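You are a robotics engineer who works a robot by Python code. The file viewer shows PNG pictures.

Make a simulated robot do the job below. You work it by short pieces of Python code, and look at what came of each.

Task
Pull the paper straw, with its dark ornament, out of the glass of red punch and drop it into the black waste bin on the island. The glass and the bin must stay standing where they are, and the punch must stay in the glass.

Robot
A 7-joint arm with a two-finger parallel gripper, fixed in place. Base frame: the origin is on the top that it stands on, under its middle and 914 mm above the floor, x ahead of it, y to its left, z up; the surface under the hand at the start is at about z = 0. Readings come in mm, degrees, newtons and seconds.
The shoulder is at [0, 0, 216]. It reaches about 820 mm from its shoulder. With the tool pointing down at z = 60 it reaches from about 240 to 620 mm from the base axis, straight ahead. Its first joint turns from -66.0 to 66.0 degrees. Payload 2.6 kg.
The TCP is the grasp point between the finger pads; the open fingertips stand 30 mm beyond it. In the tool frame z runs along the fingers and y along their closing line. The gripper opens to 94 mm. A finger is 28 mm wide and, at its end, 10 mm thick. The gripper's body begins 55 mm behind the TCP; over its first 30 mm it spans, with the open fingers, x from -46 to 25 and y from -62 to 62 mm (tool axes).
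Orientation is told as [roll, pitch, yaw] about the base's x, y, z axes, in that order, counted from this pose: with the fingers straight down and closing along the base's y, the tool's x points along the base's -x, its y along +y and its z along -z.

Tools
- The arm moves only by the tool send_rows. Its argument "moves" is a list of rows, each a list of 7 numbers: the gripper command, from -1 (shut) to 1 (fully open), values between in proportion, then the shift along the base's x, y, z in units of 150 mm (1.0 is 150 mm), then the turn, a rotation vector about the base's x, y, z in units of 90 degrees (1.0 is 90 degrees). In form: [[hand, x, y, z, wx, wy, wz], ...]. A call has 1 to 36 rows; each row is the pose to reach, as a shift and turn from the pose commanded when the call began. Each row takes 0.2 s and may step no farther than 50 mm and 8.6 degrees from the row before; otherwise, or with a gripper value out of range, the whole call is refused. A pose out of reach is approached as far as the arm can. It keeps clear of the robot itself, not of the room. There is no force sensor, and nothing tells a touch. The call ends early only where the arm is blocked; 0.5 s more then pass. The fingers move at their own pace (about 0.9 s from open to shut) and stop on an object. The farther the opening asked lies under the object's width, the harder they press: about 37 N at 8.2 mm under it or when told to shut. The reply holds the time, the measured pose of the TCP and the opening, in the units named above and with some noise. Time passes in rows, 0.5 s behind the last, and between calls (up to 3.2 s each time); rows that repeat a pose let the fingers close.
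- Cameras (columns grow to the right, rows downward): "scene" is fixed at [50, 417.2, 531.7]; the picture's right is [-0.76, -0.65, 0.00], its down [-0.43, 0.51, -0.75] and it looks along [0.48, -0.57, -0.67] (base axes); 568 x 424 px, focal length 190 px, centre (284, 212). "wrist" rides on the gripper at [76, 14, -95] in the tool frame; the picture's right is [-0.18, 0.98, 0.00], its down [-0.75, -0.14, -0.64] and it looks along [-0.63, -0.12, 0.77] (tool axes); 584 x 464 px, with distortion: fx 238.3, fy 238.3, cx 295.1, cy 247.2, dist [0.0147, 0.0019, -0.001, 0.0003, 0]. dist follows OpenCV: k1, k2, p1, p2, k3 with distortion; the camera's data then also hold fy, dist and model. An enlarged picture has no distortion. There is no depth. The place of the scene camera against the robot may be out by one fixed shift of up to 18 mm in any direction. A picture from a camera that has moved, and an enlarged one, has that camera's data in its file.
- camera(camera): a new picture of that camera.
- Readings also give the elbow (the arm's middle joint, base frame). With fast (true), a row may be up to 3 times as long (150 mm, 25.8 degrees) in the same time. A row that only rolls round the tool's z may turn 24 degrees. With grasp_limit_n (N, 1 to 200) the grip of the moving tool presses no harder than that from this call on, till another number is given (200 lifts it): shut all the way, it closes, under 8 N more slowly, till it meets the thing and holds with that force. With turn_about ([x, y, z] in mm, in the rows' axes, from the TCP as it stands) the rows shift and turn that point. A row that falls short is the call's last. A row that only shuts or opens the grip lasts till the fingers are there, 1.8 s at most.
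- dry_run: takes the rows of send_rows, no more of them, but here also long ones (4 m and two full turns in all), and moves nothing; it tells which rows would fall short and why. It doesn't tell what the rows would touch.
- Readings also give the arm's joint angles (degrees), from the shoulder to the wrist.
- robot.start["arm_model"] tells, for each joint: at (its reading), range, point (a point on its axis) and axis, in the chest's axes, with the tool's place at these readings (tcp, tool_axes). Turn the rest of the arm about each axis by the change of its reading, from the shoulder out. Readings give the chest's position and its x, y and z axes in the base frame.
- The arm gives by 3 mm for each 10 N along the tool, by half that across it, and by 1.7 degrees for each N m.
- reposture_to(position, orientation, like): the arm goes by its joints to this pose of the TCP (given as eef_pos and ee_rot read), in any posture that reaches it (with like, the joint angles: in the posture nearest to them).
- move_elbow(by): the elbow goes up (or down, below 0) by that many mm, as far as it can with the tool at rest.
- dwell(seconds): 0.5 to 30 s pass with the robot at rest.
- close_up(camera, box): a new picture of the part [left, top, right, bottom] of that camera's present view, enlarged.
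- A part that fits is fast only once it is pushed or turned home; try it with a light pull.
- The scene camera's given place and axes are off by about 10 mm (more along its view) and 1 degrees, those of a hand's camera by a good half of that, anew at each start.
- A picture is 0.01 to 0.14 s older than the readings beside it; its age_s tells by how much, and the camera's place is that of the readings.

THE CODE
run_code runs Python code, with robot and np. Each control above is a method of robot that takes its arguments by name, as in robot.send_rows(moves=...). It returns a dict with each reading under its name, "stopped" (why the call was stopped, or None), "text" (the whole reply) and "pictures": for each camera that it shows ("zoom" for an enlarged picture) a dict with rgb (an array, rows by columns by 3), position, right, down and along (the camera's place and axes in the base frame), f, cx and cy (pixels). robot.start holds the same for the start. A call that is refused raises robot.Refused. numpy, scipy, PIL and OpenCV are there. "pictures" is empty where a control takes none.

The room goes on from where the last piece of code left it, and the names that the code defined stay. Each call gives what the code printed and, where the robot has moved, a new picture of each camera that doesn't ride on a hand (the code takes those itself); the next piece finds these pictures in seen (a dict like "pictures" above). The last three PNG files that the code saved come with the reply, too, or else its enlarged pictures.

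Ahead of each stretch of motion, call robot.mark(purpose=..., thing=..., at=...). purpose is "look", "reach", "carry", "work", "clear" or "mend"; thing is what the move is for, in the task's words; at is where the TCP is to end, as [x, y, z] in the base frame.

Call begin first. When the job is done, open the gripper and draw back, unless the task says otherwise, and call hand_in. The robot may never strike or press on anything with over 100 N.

Request:
begin()

```text
The code runs in /workdir/runs/start0.
time_s: 0.0
eef_pos: [198.3, -217.7, 460.9]
ee_rot: [0.0, 0.0, 0.0]
grip_width: 94.0
joint angles: [45.0, -2.4, -2.5, 72.0, -56.3, 143.0, -103.7]
elbow: [10.0, -11.7, 527.5]
chest position: [0.0, 0.8, 216.2]
chest axes: [[1.0, 0.0004, 0.0], [-0.0004, 1.0, 0.0], [0.0, 0.0, 1.0]]
at 0 s; pictures: scene
```

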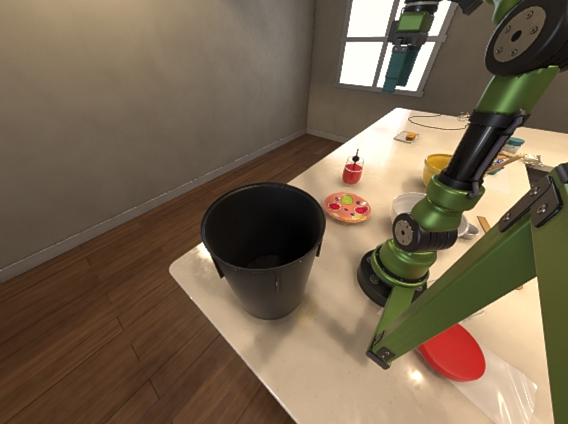

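```python
import json
from PIL import Image
print({k:(v if k!='pictures' else None) for k,v in robot.start.items()})
def info(p): return {k:(np.round(v,4).tolist() if isinstance(v,(np.ndarray,list)) else v) for k,v in p.items() if k!='rgb'}
print(info(robot.start['pictures']['scene']))
w=robot.camera(camera='wrist'); pw0=w['pictures']['wrist']; print(info(pw0))
Image.fromarray(pw0['rgb']).resize((1168,928),Image.LANCZOS).save('w0.png')
z=robot.close_up(camera='scene',box=[320,135,390,195]); pz=z['pictures']['zoom']; print(info(pz), pz['rgb'].shape)
Image.fromarray(pz['rgb']).save('z0.png')
z=robot.close_up(camera='scene',box=[160,130,430,330]); pz1=z['pictures']['zoom']; print(info(pz1), pz1['rgb'].shape)
Image.fromarray(pz1['rgb']).save('z1.png')
```

```text
{'stopped': None, 'text': 'time_s: 0.0\neef_pos: [198.3, -217.7, 460.9]\nee_rot: [0.0, 0.0, 0.0]\ngrip_width: 94.0\njoint angles: [45.0, -2.4, -2.5, 72.0, -56.3, 143.0, -103.7]\nelbow: [10.0, -11.7, 527.5]\nchest position: [0.0, 0.8, 216.2]\nchest axes: [[1.0, 0.0004, 0.0], [-0.0004, 1.0, 0.0], [0.0, 0.0, 1.0]]', 'time_s': 0.0, 'eef_pos': [198.3, -217.7, 460.9], 'ee_rot': [0.0, 0.0, 0.0], 'grip_width': 94.0, 'joint angles': [45.0, -2.4, -2.5, 72.0, -56.3, 143.0, -103.7], 'elbow': [10.0, -11.7, 527.5], 'chest position': [0.0, 0.8, 216.2], 'chest axes': [[1.0, 0.0004, 0.0], [-0.0004, 1.0, 0.0], [0.0, 0.0, 1.0]], 'pictures': None, 'arm_model': {'at': [44.97, -2.43, -2.49, 72.03, -56.3, 142.96, -103.7], 'range': [[-64.0, 64.0], [-84.0, 118.0], [-147.0, 147.0], [2.0, 147.0], [-164.0, 164.0], [-164.0, 164.0], [-172.0, 172.0]], 'point': [[0.0, 0.0, -116.0], [0.0, 0.0, 0.0], [-2.8, 2.8, 92.9], [9.5, -11.2, 310.9], [65.7, -72.6, 371.5], [199.2, -218.3, 445.0], [199.2, -218.3, 380.0]], 'axis': [[0.0, 0.0, -1.0], [0.7067, 0.7075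, 0.0], [-0.0299, 0.0299, 0.9991], [0.7368, 0.6762, 0.0018], [0.6333, -0.691, 0.3485], [0.8414, -0.2049, -0.5], [0.0001, -0.0001, -1.0]], 'slides': [False, False, False, False, False, False, False], 'tcp': [199.3, -218.3, 245.0], 'tool_axes': [[-1.0, -0.0003, -0.0001], [-0.0003, 1.0, -0.0001], [0.0001, -0.0001, -1.0]]}}
{'position': [50.0, 417.2, 531.7], 'right': [-0.7624, -0.6471, 0.0], 'down': [-0.4304, 0.5071, -0.7467], 'along': [0.4832, -0.5693, -0.6652], 'f': 190.3, 'cx': 284.0, 'cy': 212.0, 'age_s': 0.118}
{'position': [122.4, -203.5, 556.9], 'right': [0.1842, 0.9829, 0.0002], 'down': [0.7542, -0.1415, 0.6412], 'along': [0.6302, -0.118, -0.7674], 'f': 238.3, 'cx': 295.1, 'cy': 247.2, 'fy': 238.3, 'dist': [0.0147, 0.0019, -0.001, 0.0003, 0.0], 'model': 'radial', 'age_s': 0.108}
{'position': [50.0, 417.2, 531.7], 'right': [-0.7624, -0.6471, 0.0], 'down': [-0.4304, 0.5071, -0.7467], 'along': [0.4832, -0.5693, -0.6652], 'f': 1345.1, 'cx': -217.7, 'cy': 544.1, 'age_s': 0.118} (424, 568, 3)
{'position': [50.0, 417.2, 531.7], 'right': [-0.7624, -0.6471, 0.0], 'down': [-0.4304, 0.5071, -0.7467], 'along': [0.4832, -0.5693, -0.6652], 'f': 400.4, 'cx': 260.9, 'cy': 174.1, 'age_s': 0.118} (424, 568, 3)
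at 0 s; pictures: w0.png, z0.png, z1.png
```

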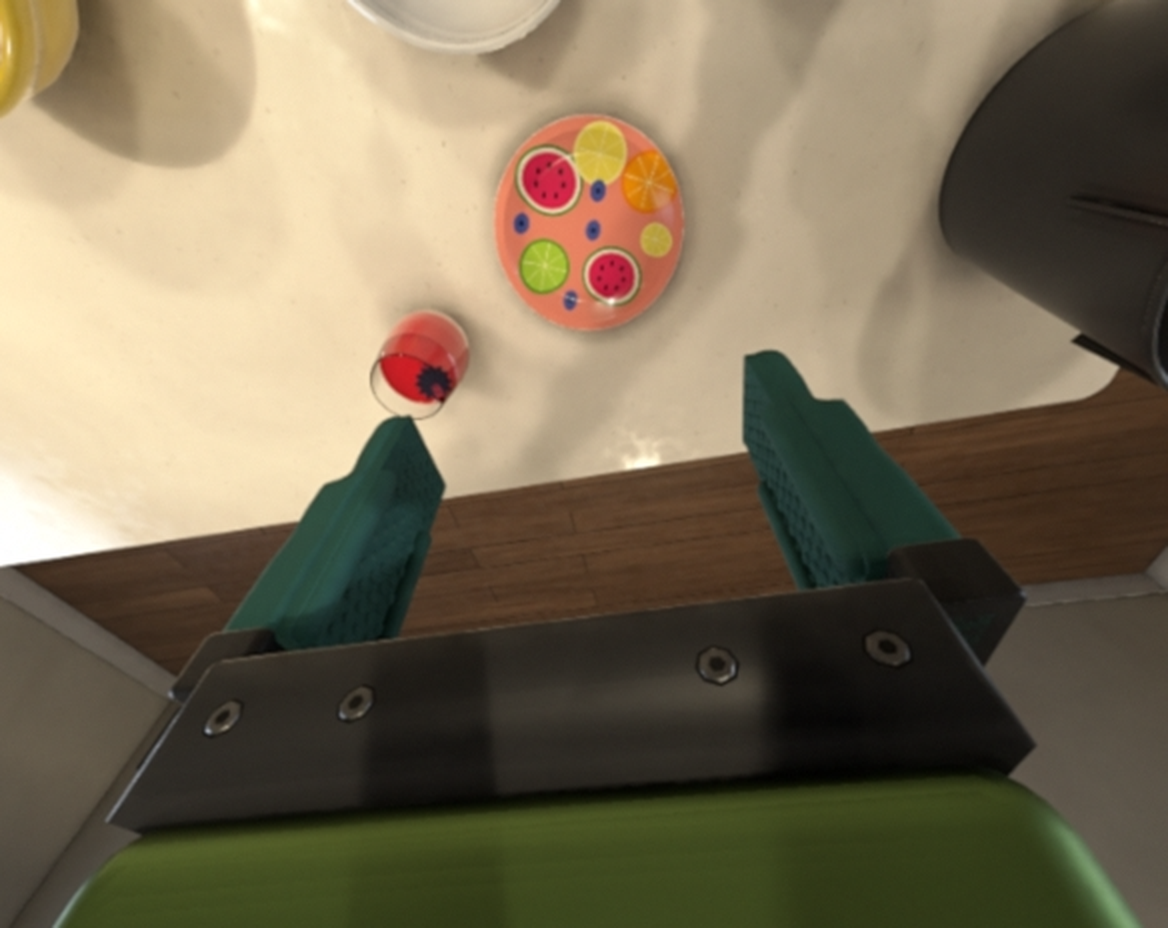

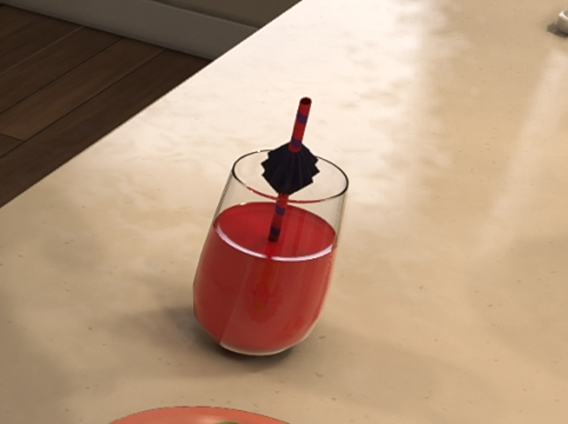

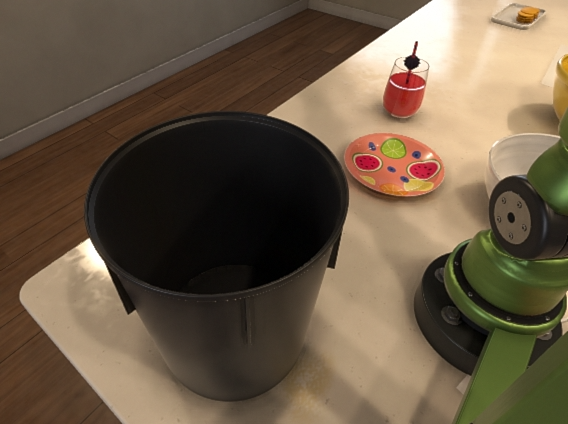

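```python
z=robot.close_up(camera='wrist',box=[170,140,250,220]); pwz=z['pictures']['zoom']; print(info(pwz), pwz['rgb'].shape)
Image.fromarray(pwz['rgb']).resize((pwz['rgb'].shape[1]*2,pwz['rgb'].shape[0]*2),Image.LANCZOS).save('wz0.png')
z=robot.close_up(camera='scene',box=[330,144,380,190]); pz=z['pictures']['zoom']; print(info(pz), pz['rgb'].shape)
Image.fromarray(pz['rgb']).resize((pz['rgb'].shape[1]*2,pz['rgb'].shape[0]*2),Image.LANCZOS).save('z0.png')
z=robot.close_up(camera='scene',box=[180,170,350,330]); pz1=z['pictures']['zoom']; print(info(pz1), pz1['rgb'].shape)
Image.fromarray(np.clip(255*(pz1['rgb']/255.)**0.6,0,255).astype(np.uint8)).resize((pz1['rgb'].shape[1]*2,pz1['rgb'].shape[0]*2),Image.LANCZOS).save('z1.png')
```

```text
{'position': [122.4, -203.5, 556.9], 'right': [0.1842, 0.9829, 0.0002], 'down': [0.7542, -0.1415, 0.6412], 'along': [0.6302, -0.118, -0.7674], 'f': 1382.7, 'cx': 783.6, 'cy': 618.8, 'age_s': 0.108} (462, 584, 3)
{'position': [50.0, 417.2, 531.7], 'right': [-0.7624, -0.6471, 0.0], 'down': [-0.4304, 0.5071, -0.7467], 'along': [0.4832, -0.5693, -0.6652], 'f': 1754.5, 'cx': -370.4, 'cy': 626.8, 'age_s': 0.118} (424, 568, 3)
{'position': [50.0, 417.2, 531.7], 'right': [-0.7624, -0.6471, 0.0], 'down': [-0.4304, 0.5071, -0.7467], 'along': [0.4832, -0.5693, -0.6652], 'f': 504.4, 'cx': 334.4, 'cy': 111.3, 'age_s': 0.118} (424, 568, 3)
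at 0 s; pictures: wz0.png, z0.png, z1.png
```

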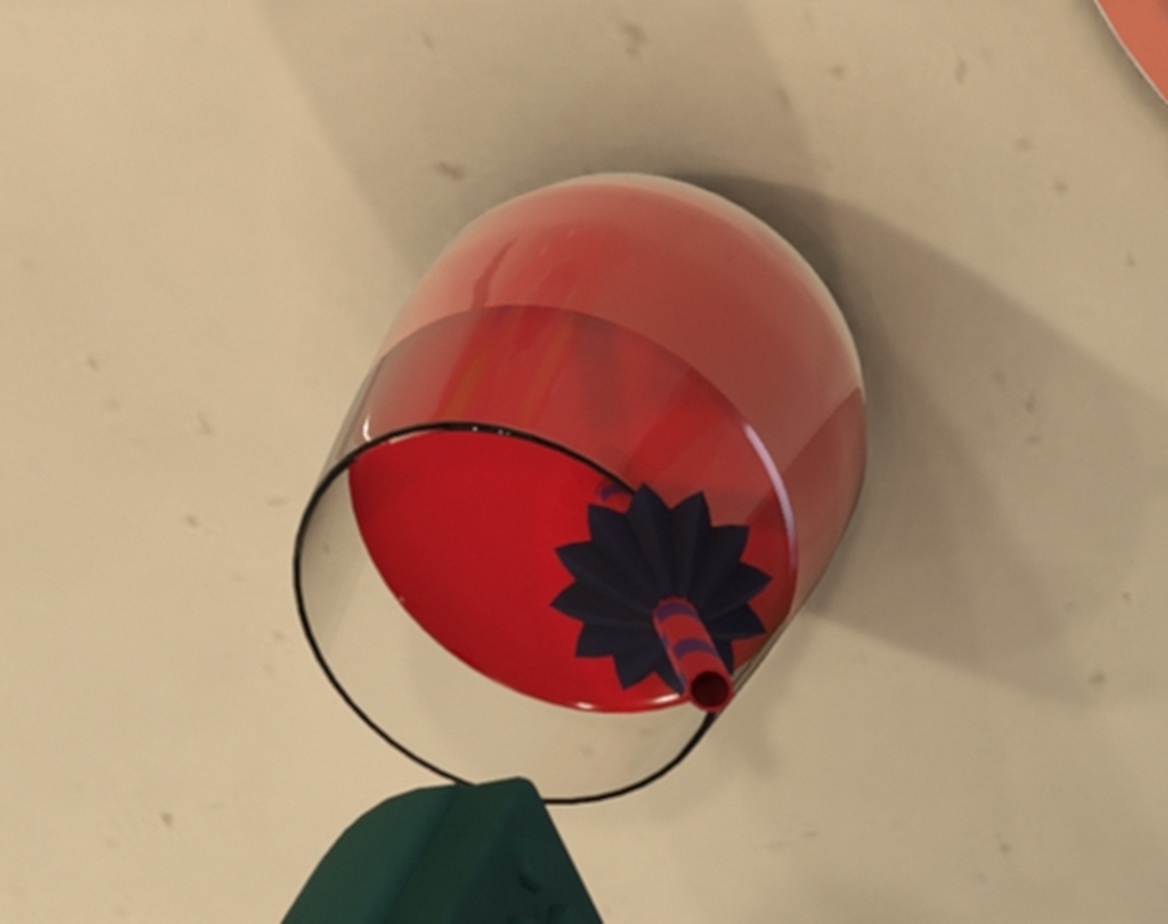

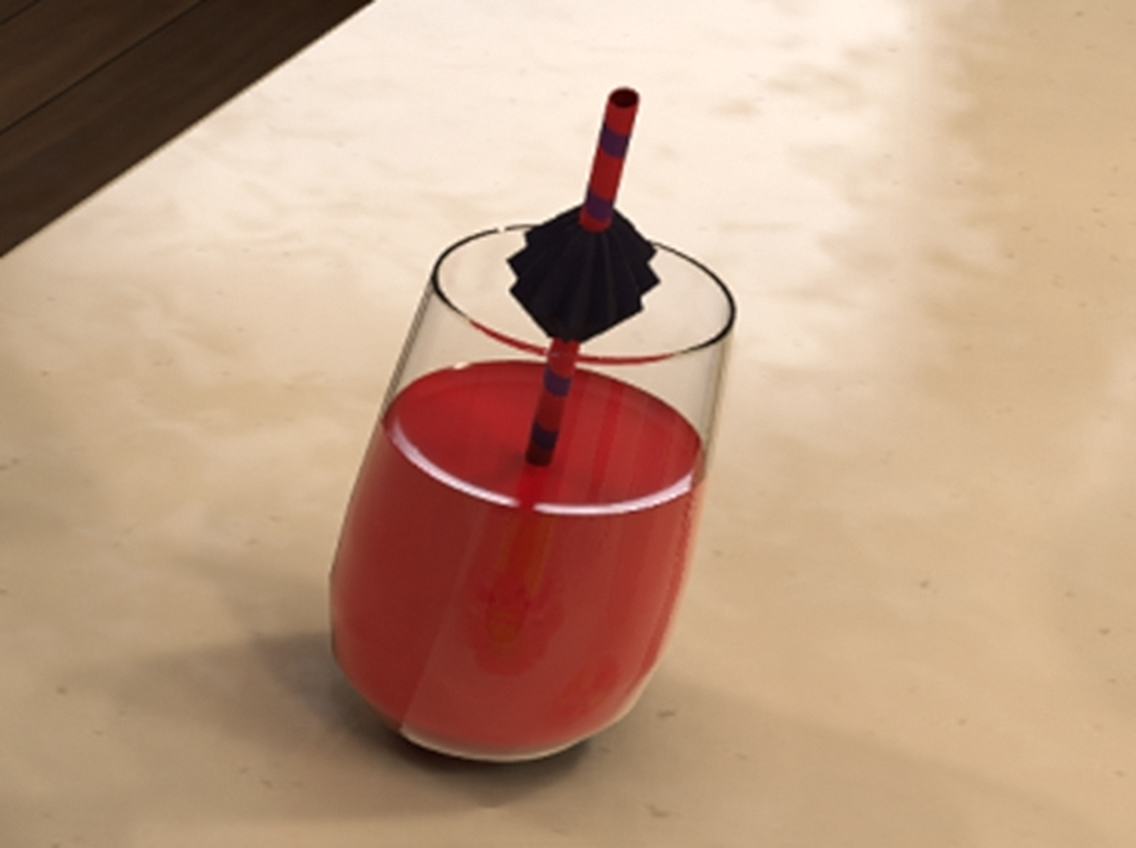

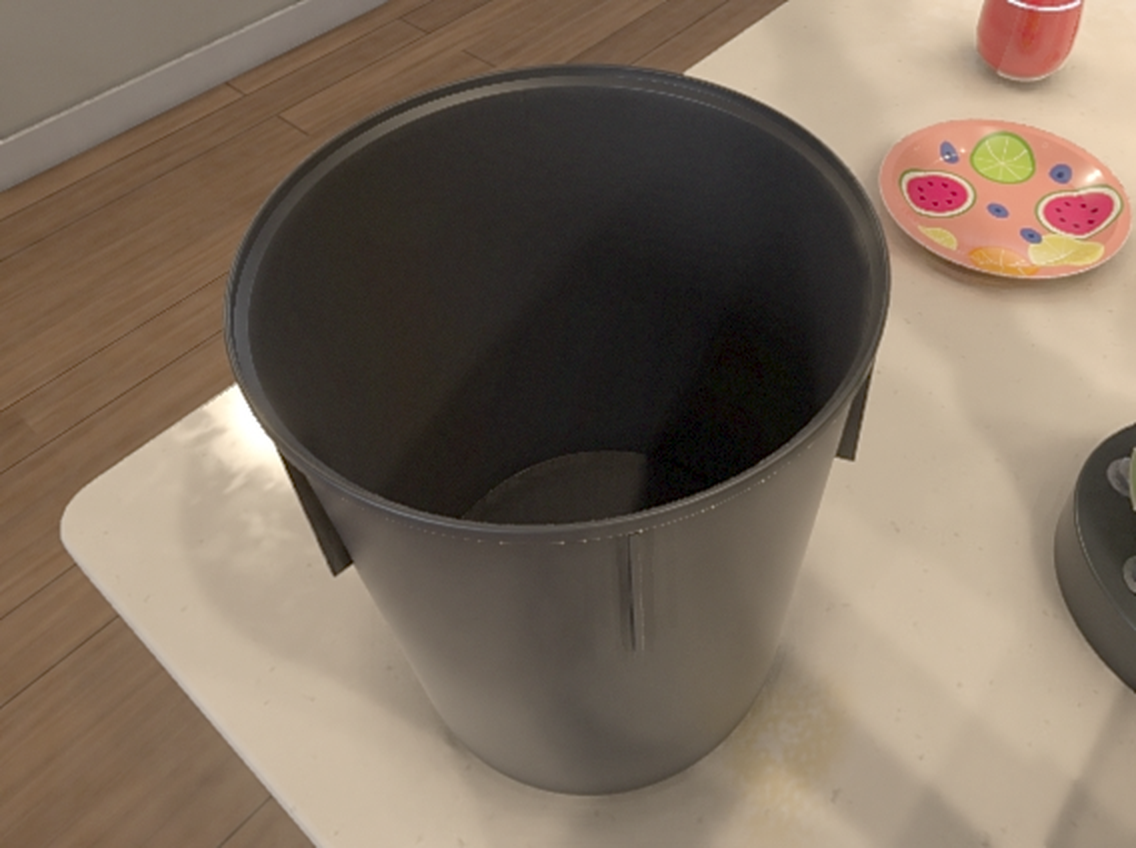

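```python
from scipy.optimize import least_squares
import cv2
def ray(p,u,v):
    u,v=float(u),float(v)
    if 'dist' in p and p.get('dist') is not None:
        K=np.array([[p['f'],0,p['cx']],[0,p.get('fy',p['f']),p['cy']],[0,0,1]])
        a,b=cv2.undistortPoints(np.array([[[u,v]]]),K,np.array(p['dist']))[0,0]
    else: a,b=(u-p['cx'])/p['f'],(v-p['cy'])/p['f']
    d=np.array(p['along'])+a*np.array(p['right'])+b*np.array(p['down'])
    return np.array(p['position'],float),d/np.linalg.norm(d)
def proj(p,X):
    d=np.atleast_2d(X)-np.array(p['position'])
    z=d@np.array(p['along']); 
    return np.stack([p['cx']+p['f']*(d@np.array(p['right']))/z,p['cy']+p['f']*(d@np.array(p['down']))/z],-1)
def tri(*rs):
    A=np.zeros((3,3));b=np.zeros(3)
    for o,d in rs:
        M=np.eye(3)-np.outer(d,d);A+=M;b+=M@o
    X=np.linalg.solve(A,b)
    return X,[np.linalg.norm(np.cross(X-o,d)) for o,d in rs]
def onz(r,z): o,d=r; return o+d*(z-o[2])/d[2]
np.set_printoptions(precision=1,suppress=True)
for n,a,b in [('tip',(709,689),(624,98)),('orn top',(675,614),(594,222)),('orn mid',(660,590),(584,275)),('surface',(612,494),(538,458))]:
    print(n,tri(ray(pwz,a[0]/2,a[1]/2),ray(pz,b[0]/2,b[1]/2)))
# glass rim
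rw=[(297,570),(320,490),(400,435),(470,426),(560,447),(630,487),(330,675),(400,748),(460,780),(560,802),(640,786),(708,720)]
rs=[(434,275),(455,245),(500,230),(660,245),(710,275),(734,310),(715,340),(660,358),(600,359),(520,345),(460,312)]
def fitcirc(P):
    P=np.array(P)[:,:2]; c=P.mean(0)
    r=least_squares(lambda q:np.linalg.norm(P-q[:2],axis=1)-q[2],[*c,30]); return r.x,np.abs(r.fun).max()
for z in (90,100,110,120,130):
    print(z,fitcirc([onz(ray(pwz,u/2,v/2),z) for u,v in rw]),fitcirc([onz(ray(pz,u/2,v/2),z) for u,v in rs]))
# bin
rb=[(225,320),(245,235),(330,143),(450,85),(580,64),(700,76),(800,125),(868,200),(890,270),(875,350),(820,435),(740,490),(640,531),(540,543),(420,528),(320,485),(255,410)]
bb=[(460,743),(520,781),(590,795),(660,781),(720,745),(760,695)]
print('base',fitcirc([onz(ray(pz1,u/2,v/2),0) for u,v in bb]))
for z in (220,240,260,280,300):
    print(z,fitcirc([onz(ray(pz1,u/2,v/2),z) for u,v in rb]))
# plate
print(onz(ray(pw0,590/2,222/2),10),onz(ray(pz1,1005/2,200/2),10))
print(tri(ray(pw0,545/2,266/2),ray(pz1,1002/2,158/2)))
print(tri(ray(pw0,593/2,230/2),ray(pz1,998/2,211/2)))
```

```text
tip (array([ 301. , -361.8,  198.6]), [np.float64(8.237431865557488), np.float64(8.237431865557543)])
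orn top (array([ 305.2, -378.2,  161.9]), [np.float64(8.602442945442451), np.float64(8.602442945442407)])
orn mid (array([ 307.5, -386.3,  145.2]), [np.float64(8.04536764034837), np.float64(8.045367640348372)])
surface (array([ 315.7, -415.8,   80.9]), [np.float64(8.595064469550673), np.float64(8.595064469550556)])
90 (array([ 323.6, -440.3,   38.3]), np.float64(0.2359697533789884)) (array([ 350.9, -496.7,   39.6]), np.float64(0.9822899130315648))
100 (array([ 319.3, -435.2,   37.5]), np.float64(0.2309157857511437)) (array([ 344.1, -476. ,   38.7]), np.float64(0.960051065223098))
110 (array([ 315. , -430.2,   36.6]), np.float64(0.22586181796298632)) (array([ 337.3, -455.3,   37.8]), np.float64(0.9378122177056412))
120 (array([ 310.7, -425.1,   35.8]), np.float64(0.220807850213653)) (array([ 330.4, -434.6,   36.9]), np.float64(0.9155733701267579))
130 (array([ 306.4, -420. ,   35. ]), np.float64(0.21575388245735638)) (array([ 323.6, -413.9,   36. ]), np.float64(0.8933345222729301))
base (array([262.8, 226.7, 102.4]), np.float64(0.3382790970538849))
220 (array([302.8, 192.5, 147.8]), np.float64(3.9601479646775886))
240 (array([286.5, 206.9, 138.3]), np.float64(3.7060479924979006))
260 (array([270.3, 221.3, 128.8]), np.float64(3.451948023921375))
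280 (array([254.1, 235.7, 119.4]), np.float64(3.1978480623470205))
300 (array([237.9, 250.2, 109.9]), np.float64(2.943748096469932))
[ 220.  -221.9   10. ] [ 242.1 -223.4   10. ]
(array([ 261.2, -276. ,    6. ]), [np.float64(8.76082634999589), np.float64(8.760826349995918)])
(array([ 236.7, -219.6,   -0.5]), [np.float64(7.060791784731624), np.float64(7.060791784731629)])
at 0 s; pictures: none, as the robot has not moved
```

```python
def save(p,name,s=2,g=1.0,pts=None):
    im=np.clip(255*(p['rgb']/255.)**g,0,255).astype(np.uint8)
    im=np.array(Image.fromarray(im).resize((im.shape[1]*s,im.shape[0]*s),Image.LANCZOS))
    if pts is not None:
        for u,v in proj(p,np.array(pts)):
            cv2.circle(im,(int(round(u*s)),int(round(v*s))),4,(255,255,0),1)
    Image.fromarray(im).save(name)
T0=np.array([198.3,-217.7,460.9])
tips=[T0+np.array([x,y,-30]) for x in (-14,0,14) for y in (-57,-47,47,57)]
pf1=robot.close_up(camera='wrist',box=[130,190,270,330])['pictures']['zoom']; save(pf1,'a.png',g=0.6,pts=tips)
pf2=robot.close_up(camera='wrist',box=[340,160,480,300])['pictures']['zoom']; save(pf2,'b.png',g=0.6,pts=tips)
pf3=robot.close_up(camera='scene',box=[360,20,450,105])['pictures']['zoom']; save(pf3,'c.png',g=0.6,pts=tips)
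for p in (pf1,pf2,pf3): print(info(p))
```

```text
{'position': [122.4, -203.5, 556.9], 'right': [0.1842, 0.9829, 0.0002], 'down': [0.7542, -0.1415, 0.6412], 'along': [0.6302, -0.118, -0.7674], 'f': 787.4, 'cx': 604.3, 'cy': 188.5, 'age_s': 0.108}
{'position': [122.4, -203.5, 556.9], 'right': [0.1842, 0.9829, 0.0002], 'down': [0.7542, -0.1415, 0.6412], 'along': [0.6302, -0.118, -0.7674], 'f': 788.3, 'cx': -84.8, 'cy': 287.3, 'age_s': 0.108}
{'position': [50.0, 417.2, 531.7], 'right': [-0.7624, -0.6471, 0.0], 'down': [-0.4304, 0.5071, -0.7467], 'along': [0.4832, -0.5693, -0.6652], 'f': 949.5, 'cx': -319.6, 'cy': 957.7, 'age_s': 0.118}
at 0 s; pictures: a.png, b.png, c.png
```

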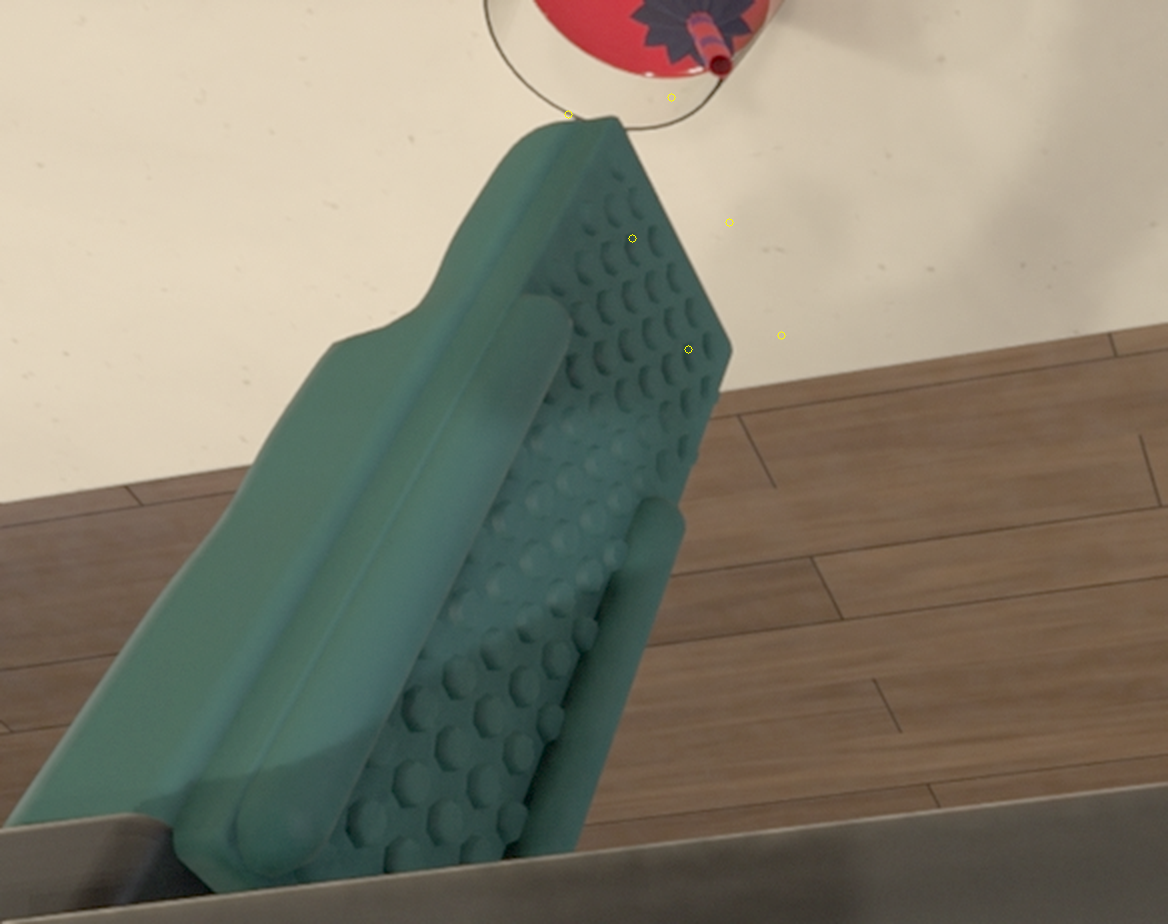

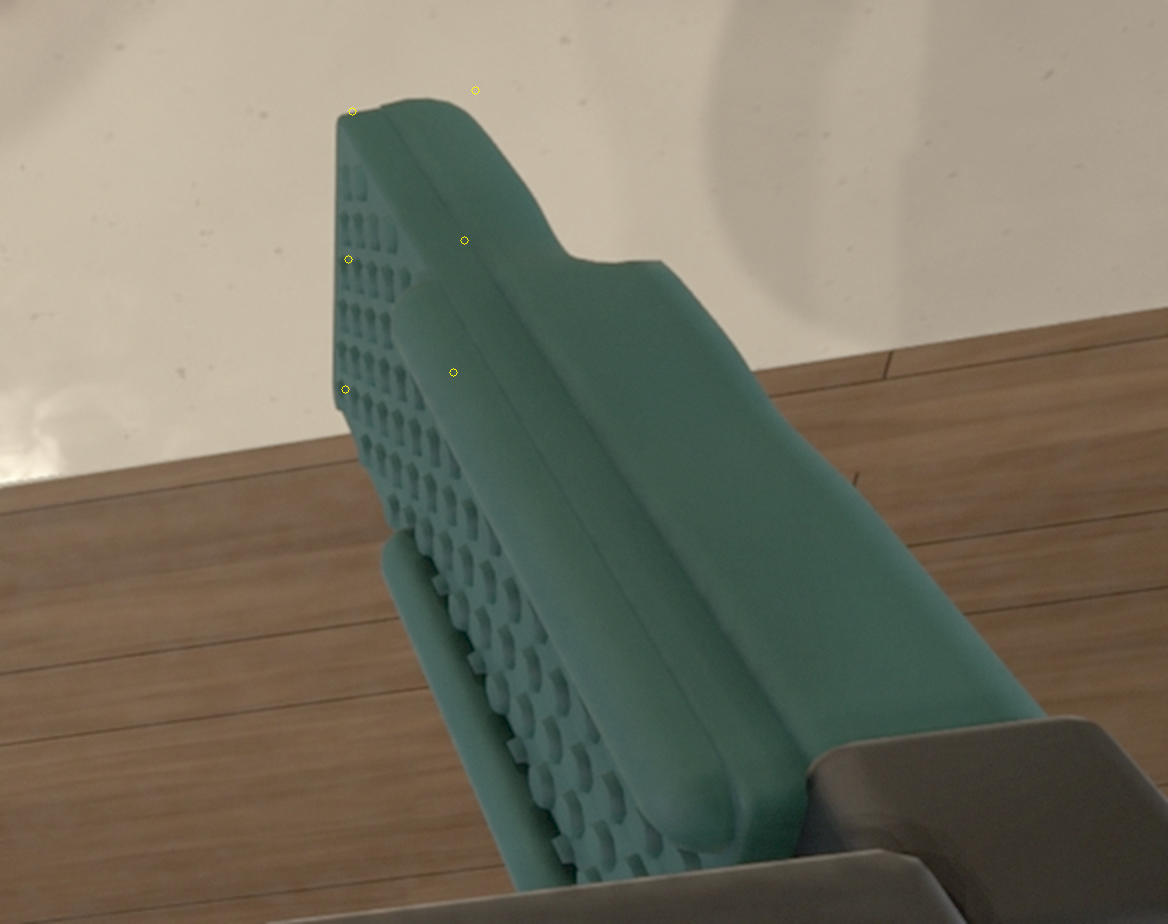

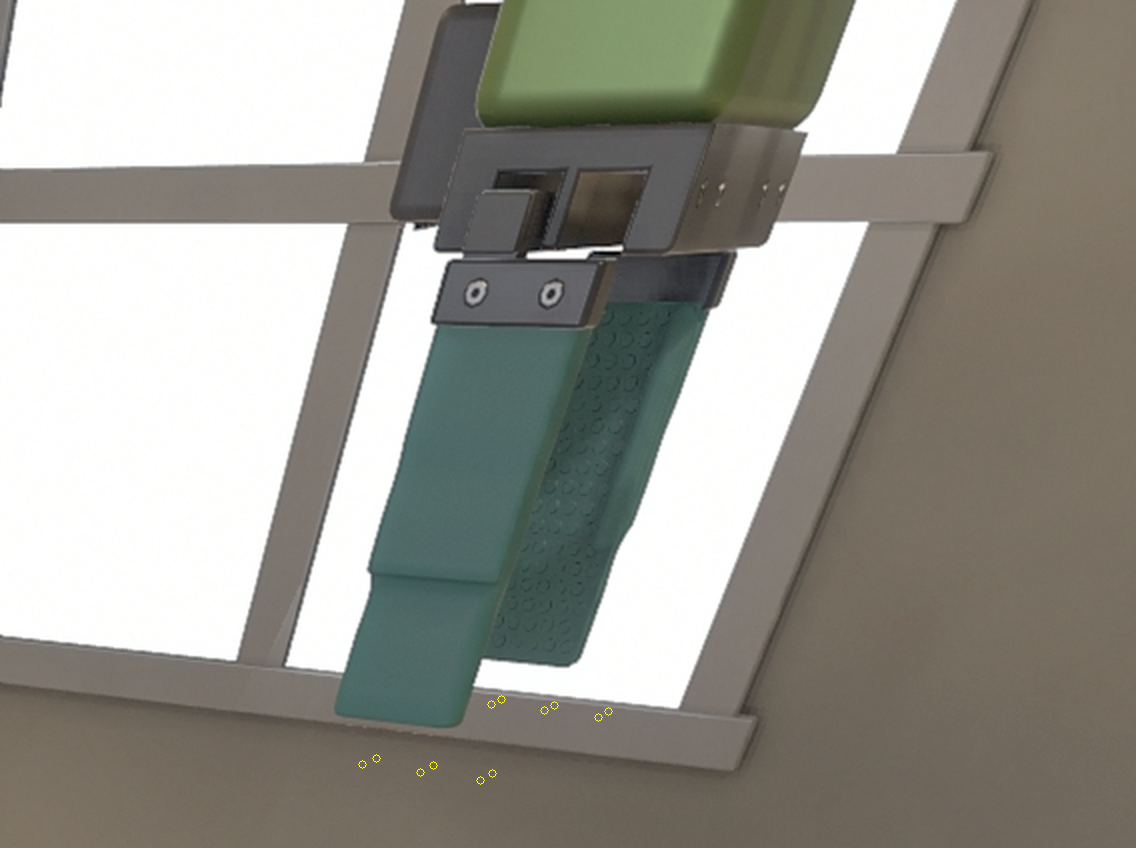

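```python
from scipy.spatial.transform import Rotation as Rot
R0=np.diag([-1.,1,-1])
def Rtool(rpy): return Rot.from_euler('xyz',rpy,degrees=True).as_matrix()@R0
def corr(p,q,Rt=None):
    # q: 3 shift, 3 rotvec(deg); in tool axes if Rt is given
    s=np.array(q[:3]); w=np.radians(q[3:6])
    if Rt is not None: s=Rt@s; w=Rt@w
    R=Rot.from_rotvec(w).as_matrix(); o=dict(p)
    o['position']=np.array(p['position'])+s
    for k in('right','down','along'): o[k]=R@np.array(p[k])
    return o
def projd(p,X):
    d=np.array(X)-np.array(p['position']); z=d@np.array(p['along'])
    a=d@np.array(p['right'])/z;b=d@np.array(p['down'])/z
    if p.get('dist') is not None:
        k1,k2,p1,p2,k3=p['dist']; r2=a*a+b*b; f=1+k1*r2+k2*r2*r2
        a,b=a*f+2*p1*a*b+p2*(r2+2*a*a), b*f+p1*(r2+2*b*b)+2*p2*a*b
    return np.array([p['cx']+p['f']*a,p['cy']+p['f']*b])
# obs: (pic, Rt or None, uv(2x), sigma px(2x), point name)
obs=[]
for n,a,b in [('tip',(709,689),(624,98)),('orntop',(675,614),(594,222)),('surf',(612,494),(538,458))]:
    obs+= [(pwz,R0,a,3 if n=='tip' else 6,n),(pz,None,b,3 if n=='tip' else 6,n)]
for n,a,b in [('lime',(545,266),(1002,158)),('bb1',(593,230),(998,211)),('bb2',(521,223),(1061,174)),('bb3',(570,300),(949,152)),('bb4',(598,190),(1031,236))]:
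    obs+= [(pw0,R0,a,1.2,n),(pz1,None,b,2,n)]
for n,a,b in [('s1',(887,648),(702,194)),('s2',(717,665),(721,193)),('s3',(355,703),(765,194)),('s4',(222,717),(783,194))]:
    obs+= [(pw0,R0,a,2,n),(pf3,None,b,3,n)]
known=[(pf1,R0,(617,118),8,T0+[-14,-47,-30]),(pf1,R0,(733,351),8,T0+[14,-47,-30]),(pf2,R0,(338,115),8,T0+[-14,47,-30]),(pf2,R0,(334,405),8,T0+[14,47,-30]),
 (pf3,None,(334,716),4,T0+[14,55,-30]),(pf3,None,(458,730),4,T0+[-14,55,-30]),(pf3,None,(575,667),4,T0+[-14,-47,-30])]
def solve(obs,known,extra=None):
    names=sorted({o[4] for o in obs})
    X0=[tri(*[ray(o[0],o[2][0]/2,o[2][1]/2) for o in obs if o[4]==n])[0] for n in names]
    def f(x):
        qs,qw=x[:6],x[6:12]; P=dict(zip(names,x[12:].reshape(-1,3))); r=[]
        for p,Rt,uv,s,n in obs+known:
            c=corr(p,qs) if Rt is None else corr(p,qw,Rt)
            X=P[n] if isinstance(n,str) else n
            r+=list((projd(c,X)*2+0.5-np.array(uv))/s)
        r+=list(qs[:3]/10)+list(qs[3:]/0.7)+list(qw[:3]/4)+list(qw[3:]/0.4)
        r+=[(P['bb1'][2]-4)/3]
        return np.array(r)
    s=least_squares(f,np.r_[np.zeros(12),np.ravel(X0)])
    cov=np.linalg.inv(s.jac.T@s.jac); sd=np.sqrt(np.diag(cov))
    return s.x[:6],s.x[6:12],dict(zip(names,s.x[12:].reshape(-1,3))),dict(zip(names,sd[12:].reshape(-1,3))),s.fun
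qs,qw,P,SD,res=solve(obs,known)
np.set_printoptions(precision=2,suppress=True)
print(qs,qw); 
for n in P: print(n,P[n],SD[n])
print(res)
cz=corr(pz,qs);cwz=corr(pwz,qw,R0);cz1=corr(pz1,qs)
for z in (110,120,125,130):
    print(z,fitcirc([onz(ray(cwz,u/2,v/2),z) for u,v in rw]),fitcirc([onz(ray(cz,u/2,v/2),z) for u,v in rs]))
print('base',fitcirc([onz(ray(cz1,u/2,v/2),0) for u,v in bb]))
for z in (250,260,270,280):
    print(z,fitcirc([onz(ray(cz1,u/2,v/2),z) for u,v in rb]))
ax=P['surf']-P['tip']; ax/=np.linalg.norm(ax); print(ax,np.degrees(np.arccos(-ax[2])),np.degrees(np.arctan2(ax[1],ax[0])),np.linalg.norm(P['tip']-P['orntop']))
```

```text
[  0.66 -19.31  -7.58   0.43   0.37  -0.53] [-1.85  2.32  4.6  -0.19 -0.11  0.06]
bb1 [ 230.11 -216.71    3.69] [2.71 2.74 2.67]
bb2 [ 210.13 -286.66    6.88] [2.72 2.96 4.05]
bb3 [ 292.52 -254.09    7.18] [2.97 3.04 4.12]
bb4 [ 197.44 -205.69    4.09] [2.68 2.71 3.79]
lime [ 253.63 -272.44    8.81] [2.83 3.   4.07]
orntop [ 296.96 -373.34  160.23] [2.32 2.83 3.08]
s1 [ 174.99 -178.33  523.54] [0.92 0.86 0.72]
s2 [ 175.16 -196.23  523.53] [0.97 0.78 0.72]
s3 [ 175.55 -240.32  523.4 ] [1.16 1.18 0.77]
s4 [ 175.43 -258.27  523.41] [1.27 1.62 0.82]
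surf [ 307.15 -410.24   80.55] [2.86 3.68 4.04]
tip [ 292.91 -357.19  196.51] [1.89 2.21 2.31]
[-0.05 -0.17 -0.22 -0.17  0.02  0.07  0.08  0.06 -0.05 -0.14 -0.17 -0.12
  0.23  0.63  0.8   0.49 -0.01 -0.13 -0.13 -0.16 -0.   -0.   -0.   -0.
  0.08  0.23  0.27  0.18  0.02  0.04  0.06  0.03  0.01  0.04  0.05  0.09
  0.03  0.16  0.22  0.4   0.03  0.11  0.16  0.26  0.02  0.09  0.14  0.21
  0.38 -1.11  0.77  0.16 -0.58  0.07 -0.69 -0.56 -0.06 -0.85 -0.85 -0.46
  0.   -0.22  0.07 -1.93 -0.76  0.62  0.52 -0.76 -0.46  0.58  1.15 -0.47
 -0.27  0.15 -0.1 ]
110 (array([ 315.33, -424.06,   36.23]), np.float64(0.22108340909512236)) (array([ 316.84, -441.7 ,   36.06]), np.float64(0.6253148906375827))
120 (array([ 311.01, -419.02,   35.41]), np.float64(0.21608485554642698)) (array([ 310.41, -421.43,   35.19]), np.float64(0.6102149790176128))
125 (array([ 308.85, -416.5 ,   35.  ]), np.float64(0.2135855897134178)) (array([ 307.2 , -411.29,   34.76]), np.float64(0.6026650232256827))
130 (array([ 306.69, -413.99,   34.59]), np.float64(0.21108630956543806)) (array([ 303.99, -401.15,   34.32]), np.float64(0.5951150673923564))
base (array([254.7 , 212.69, 100.71]), np.float64(0.33003697478926597))
250 (array([266.74, 202.75, 127.94]), np.float64(2.9682919058546844))
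260 (array([258.85, 209.87, 123.27]), np.float64(2.8600068154475338))
270 (array([250.97, 216.99, 118.6 ]), np.float64(2.751721724759463))
280 (array([243.09, 224.11, 113.94]), np.float64(2.6434366310434143))
[ 0.11 -0.41 -0.9 ] 25.341938318958714 -74.97518305373892 39.9184622769951
at 0 s; pictures: none, as the robot has not moved
```

```python
def Rfrom(tilt,az):
    return Rot.from_euler('z',az,degrees=True).as_matrix()@Rot.from_euler('y',-tilt,degrees=True).as_matrix()@R0
Rg=Rfrom(25.3,-75); print(Rg[:,2],ax)
cmd={'p':T0.copy(),'R':R0.copy()}
def rows_for(poses):
    out=[]
    for g,p,R in poses:
        w=Rot.from_matrix(R@cmd['R'].T).as_rotvec(degrees=True)/90
        out.append([float(g),*((np.array(p)-cmd['p'])/150).tolist(),*w.tolist()])
    return out
def slerp(Ra,Rb,s): return Rot.from_rotvec(s*Rot.from_matrix(Rb@Ra.T).as_rotvec()).as_matrix()@Ra
def ease(n): 
    t=np.arange(1,n+1)/n; return 0.5-0.5*np.cos(np.pi*t)
def steps(poses):
    pp=[cmd['p']]+[p for _,p,_ in poses]; RR=[cmd['R']]+[R for _,_,R in poses]
    return (np.array([np.linalg.norm(np.array(b)-a) for a,b in zip(pp,pp[1:])]),np.array([np.degrees(Rot.from_matrix(b@a.T).magnitude()) for a,b in zip(RR,RR[1:])]))
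def go(poses,**k):
    r=robot.send_rows(moves=rows_for(poses),**k)
    cmd['p']=np.array(poses[-1][1],float);cmd['R']=poses[-1][2]
    print(r['text']); return r
def gw(mm): return mm/47-1
pre=P['tip']-62*Rg[:,2]
app=[(1+(gw(44)-1)*s,T0+(pre-T0)*s,slerp(R0,Rg,s)) for s in ease(16)]
print(pre,steps(app))
print(robot.dry_run(moves=rows_for(app))['text'])
G=P['tip']+3*Rg[:,2]
test=app[3::4]+[(0,G,Rg),(0,G-130*Rg[:,2],Rg),(0,[290,-250,450],Rfrom(25,-60)),(0,[340,-80,505],Rfrom(20,-35)),(0,[320,80,515],Rfrom(10,-5)),(0,[255,213,505],Rfrom(0,20)),(0,[255,213,330],Rfrom(0,20))]
print(robot.dry_run(moves=rows_for(test))['text'])
```

```text
[ 0.11 -0.41 -0.9 ] [ 0.11 -0.41 -0.9 ]
[ 286.05 -331.6   252.57] (array([ 2.43,  7.2 , 11.7 , 15.74, 19.18, 21.88, 23.74, 24.69, 24.69,
       23.74, 21.88, 19.18, 15.74, 11.7 ,  7.2 ,  2.43]), array([0.75, 2.24, 3.63, 4.88, 5.95, 6.79, 7.37, 7.66, 7.66, 7.37, 6.79,
       5.95, 4.88, 3.63, 2.24, 0.75]))
every row is in reach
would fall short: row 10 (row 10: joint 6 at its end (1 is at the shoulder); short by 68.0 mm and 13.0 degrees; another posture of the arm reaches the last pose)
at 0 s; pictures: scene
```

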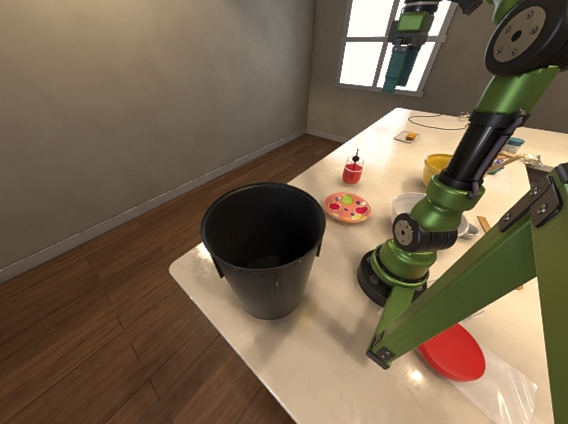

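```python
for tl,azb in [(25,40),(25,20),(30,30),(15,30)]:
    Rb=Rfrom(tl,azb); top=np.array([255,213,310])-200*Rb[:,2]+np.array([-20,-15,0])*0
    Rd=Rfrom(10,azb); dn=np.array([255,213,330])-np.array([Rd[0,2],Rd[1,2],0])*100
    test=app[3::4]+[(0,G,Rg),(0,G-130*Rg[:,2],Rg),(0,[290,-250,430],Rfrom(25,-60)),(0,[310,-80,485],Rfrom(25,-25)),(0,[270,60,495],Rfrom(25,5)),(0,top,Rb),(0,dn,Rd)]
    print(tl,azb,top,dn,robot.dry_run(moves=rows_for(test))['text'])
```

```text
25 40 [190.25 158.67 491.26] [241.7  201.84 330.  ] every row is in reach
25 20 [175.57 184.09 491.26] [238.68 207.06 330.  ] every row is in reach
30 30 [168.4  163.   483.21] [239.96 204.32 330.  ] every row is in reach
15 30 [210.17 187.12 503.19] [239.96 204.32 330.  ] every row is in reach
at 0 s; pictures: scene
```

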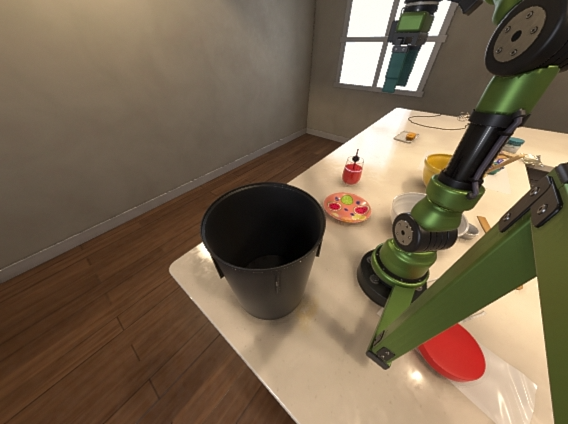

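```python
robot.mark(purpose='reach',thing='paper straw',at=G.round(1).tolist())
r1=go(app)
pw1=robot.camera(camera='wrist')['pictures']['wrist']; print(info(pw1))
R1=Rtool(r1['ee_rot']); print(R1,Rg)
save(pw1,'a.png')
c=corr(pw1,qw,R1); uv=proj(c,np.array([P['tip'],P['orntop'],P['surf']])); print(uv)
m=uv[1]
pw1z=robot.close_up(camera='wrist',box=[int(m[0]-80),int(m[1]-70),int(m[0]+80),int(m[1]+70)])['pictures']['zoom']
save(corr(pw1z,qw,R1),'b.png',g=0.8,pts=[P['tip'],P['orntop'],P['surf']])
ps1=robot.close_up(camera='scene',box=[320,115,400,190])['pictures']['zoom']
T1=np.array(r1['eef_pos'])
save(corr(ps1,qs),'c.png',g=0.8,pts=[P['tip']]+[T1+R1@np.array([x,y,30]) for x in(-14,14) for y in (-r1['grip_width']/2,r1['grip_width']/2)])
```

```text
time_s: 3.6
eef_pos: [287.1, -332.7, 253.1]
ee_rot: [0.1, -25.2, -75.0]
grip_width: 45.1
joint angles: [42.2, 7.1, -1.4, 104.1, -31.9, 56.4, 25.4]
elbow: [47.0, -44.7, 522.0]
joints allow a turn about the tool's z of: [150.0, -200.0]
chest position: [0.0, 0.8, 216.2]
chest axes: [[1.0, 0.0, 0.0], [0.0, 1.0, 0.0], [0.0, 0.0, 1.0]]
{'position': [271.3, -224.0, 307.2], 'right': [0.9922, 0.0954, 0.0791], 'down': [-0.03, -0.4343, 0.9002], 'along': [0.1202, -0.8957, -0.4281], 'f': 238.3, 'cx': 295.1, 'cy': 247.2, 'fy': 238.3, 'dist': [0.0147, 0.0019, -0.001, 0.0003, 0.0], 'model': 'radial', 'age_s': 0.115}
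[[-0.23  0.97  0.11]
 [ 0.87  0.26 -0.41]
 [-0.43  0.   -0.9 ]] [[-0.23  0.97  0.11]
 [ 0.87  0.26 -0.41]
 [-0.43  0.   -0.9 ]]
[[290.61 188.25]
 [290.66 165.94]
 [291.79 136.28]]
at 4 s; pictures: scene, a.png, b.png, c.png
```

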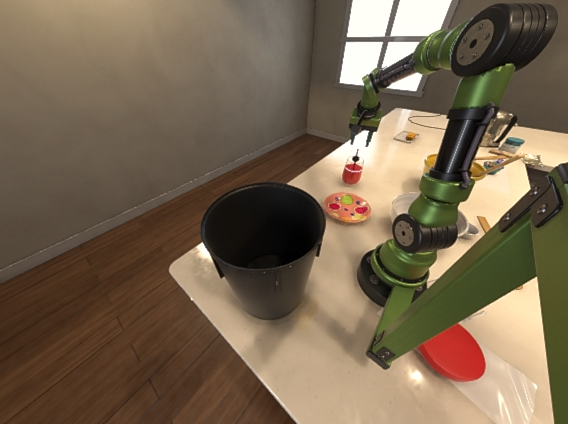

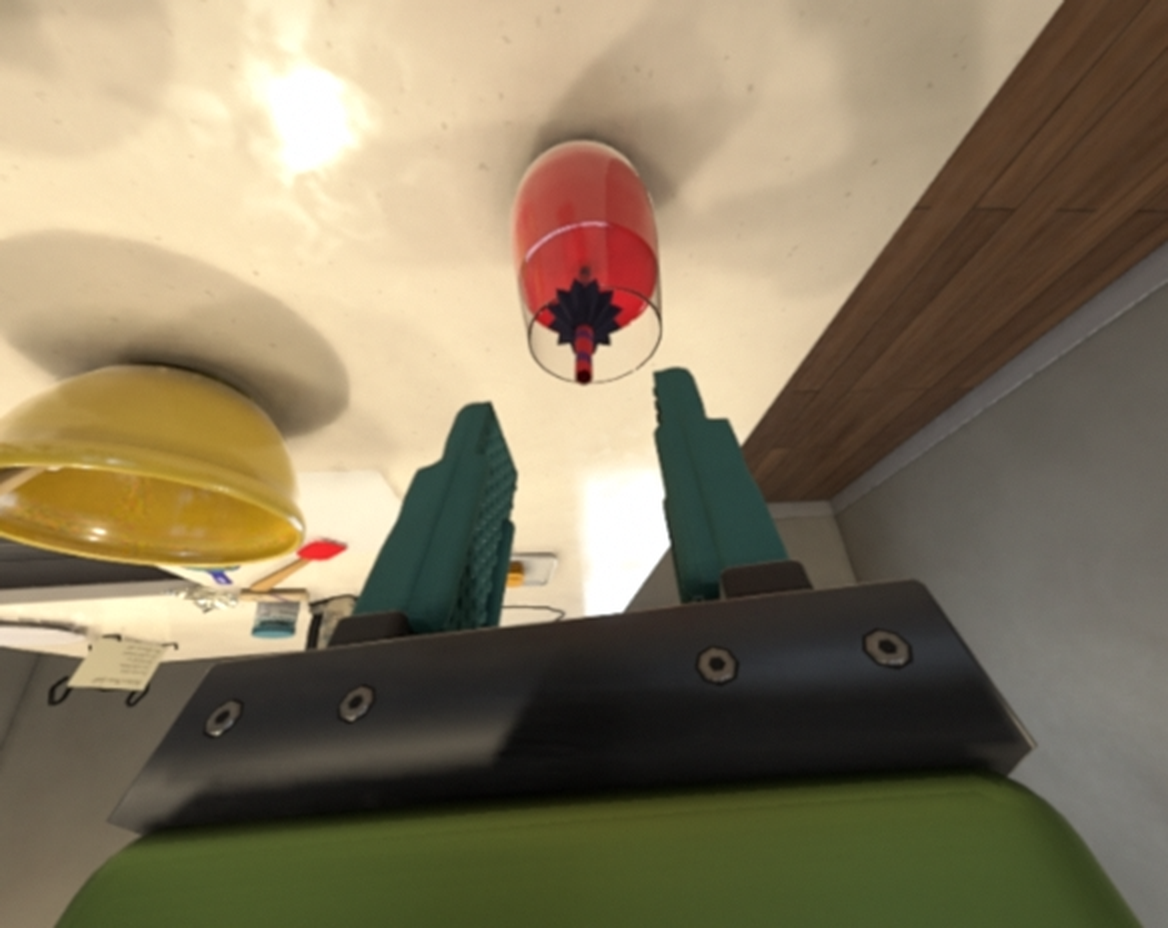

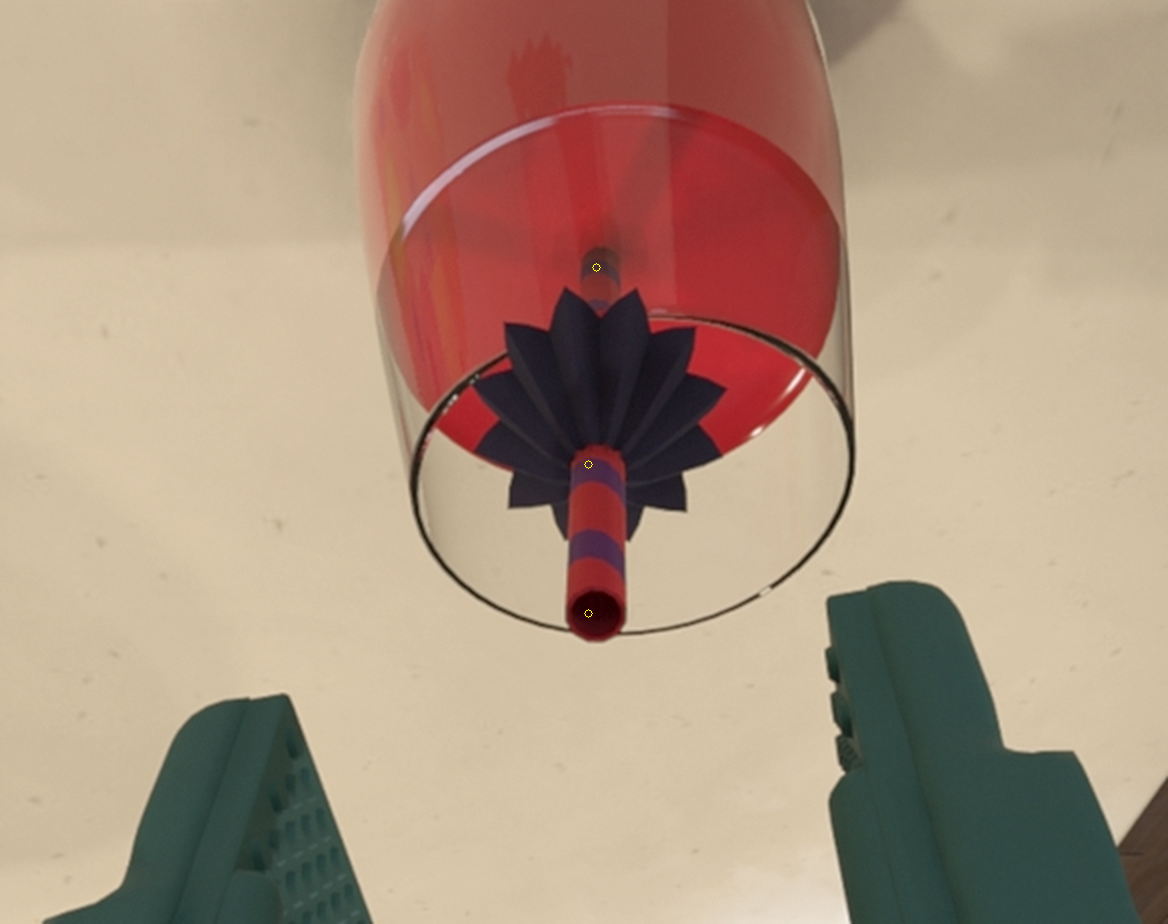

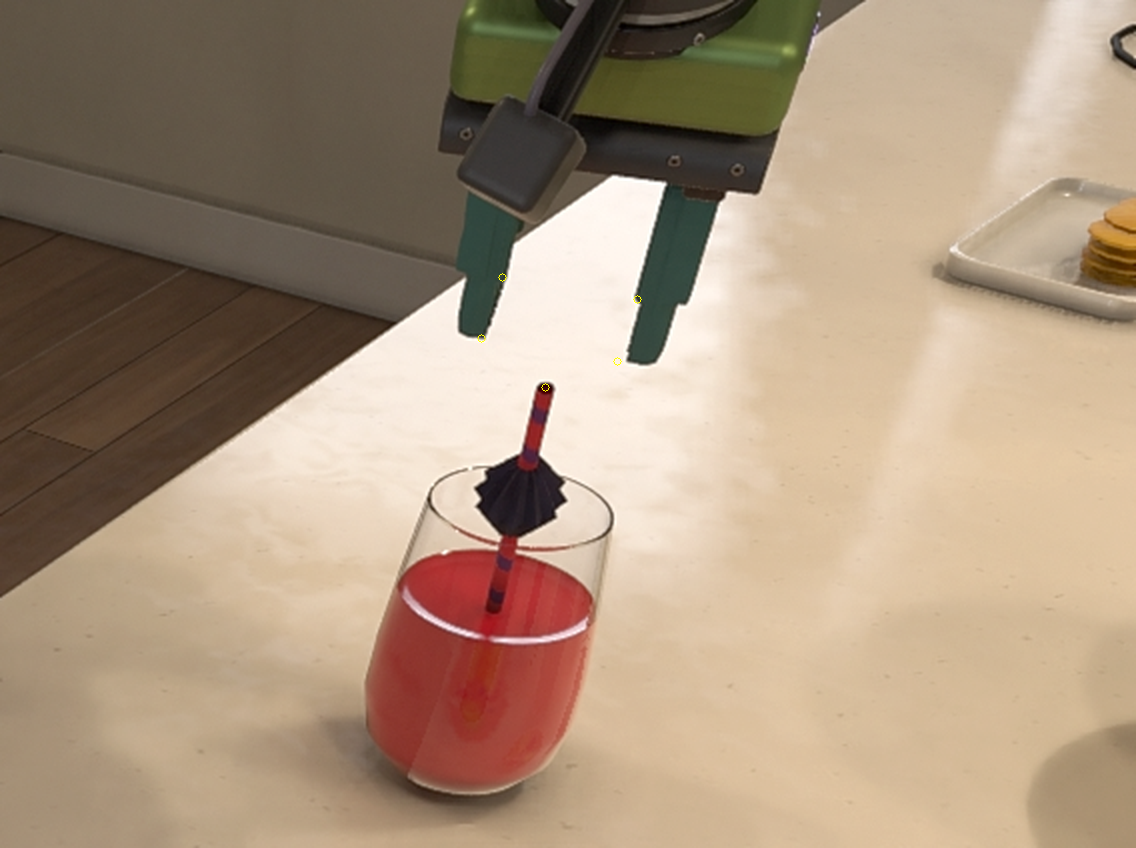

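```python
obs2=obs+[(pw1z,R1,(596,614),4,'tip'),(pw1z,R1,(597,468),8,'orntop'),(pw1z,R1,(600,263),6,'surf')]
h=r1['grip_width']/2+1
known2=known+[(ps1,None,(485,338),3,T1+R1@[14,h,30]),(ps1,None,(626,362),3,T1+R1@[14,-h,30]),(pw1z,R1,(287,694),8,T1+R1@[14,-h,30]),(pw1z,R1,(827,597),8,T1+R1@[14,h,30])]
qs,qw,P,SD,res=solve(obs2,known2)
print(qs,qw,np.abs(res).max())
for n in('tip','orntop','surf'): print(n,P[n],SD[n],'tool',R1.T@(P[n]-T1))
cz1=corr(pz1,qs)
print('base',fitcirc([onz(ray(cz1,u/2,v/2),0) for u,v in bb]))
for z in (260,270): print(z,fitcirc([onz(ray(cz1,u/2,v/2),z) for u,v in rb]))
```

```text
[ -0.87 -18.07  -7.75   0.45   0.16  -0.44] [-1.23  2.95  4.61 -0.14 -0.34  0.11] 1.8073633223289451
tip [ 294.19 -357.52  196.29] [0.48 1.44 1.21] tool [ 0.84  0.31 62.39]
orntop [ 298.43 -373.85  160.04] [0.88 1.99 2.  ] tool [  1.01   0.12 102.38]
surf [ 308.62 -410.56   80.05] [0.97 2.38 2.72] tool [  0.59   0.3  190.98]
base (array([255.39, 214.24, 100.72]), np.float64(0.34195568957282774))
260 (array([259.16, 211.12, 123.69]), np.float64(2.7864142166077386))
270 (array([251.21, 218.24, 119.01]), np.float64(2.680846285276772))
at 4 s; pictures: none, as the robot has not moved
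```

```python
G=cmd['p']+Rg@np.array([0.8,0.3,64.5])
robot.mark(purpose='reach',thing='paper straw',at=G.round(1).tolist())
p0=cmd['p'].copy()
poses=[(gw(44-20*s),p0+(G-p0)*s,Rg) for s in ease(6)]+[(gw(24),G,Rg),(-1,G,Rg)]
r2=go(poses,grasp_limit_n=12)
R2=Rtool(r2['ee_rot']);T2=np.array(r2['eef_pos'])
pw2=robot.close_up(camera='wrist',box=[190,110,400,310])['pictures']['zoom']; save(pw2,'a.png',g=0.8)
ps2=robot.close_up(camera='scene',box=[325,130,390,190])['pictures']['zoom']; save(ps2,'b.png',g=0.8)
```

```text
time_s: 7.3
eef_pos: [293.0, -358.1, 191.5]
ee_rot: [0.2, -25.1, -75.1]
grip_width: 5.6
joint angles: [43.0, 14.9, -2.8, 105.8, -29.9, 44.6, 30.2]
elbow: [75.4, -74.3, 508.9]
joints allow a turn about the tool's z of: [260.0, -210.0]
chest position: [0.0, 0.8, 216.2]
chest axes: [[1.0, 0.0, 0.0], [0.0, 1.0, 0.0], [0.0, 0.0, 1.0]]
at 7 s; pictures: scene, a.png, b.png
```

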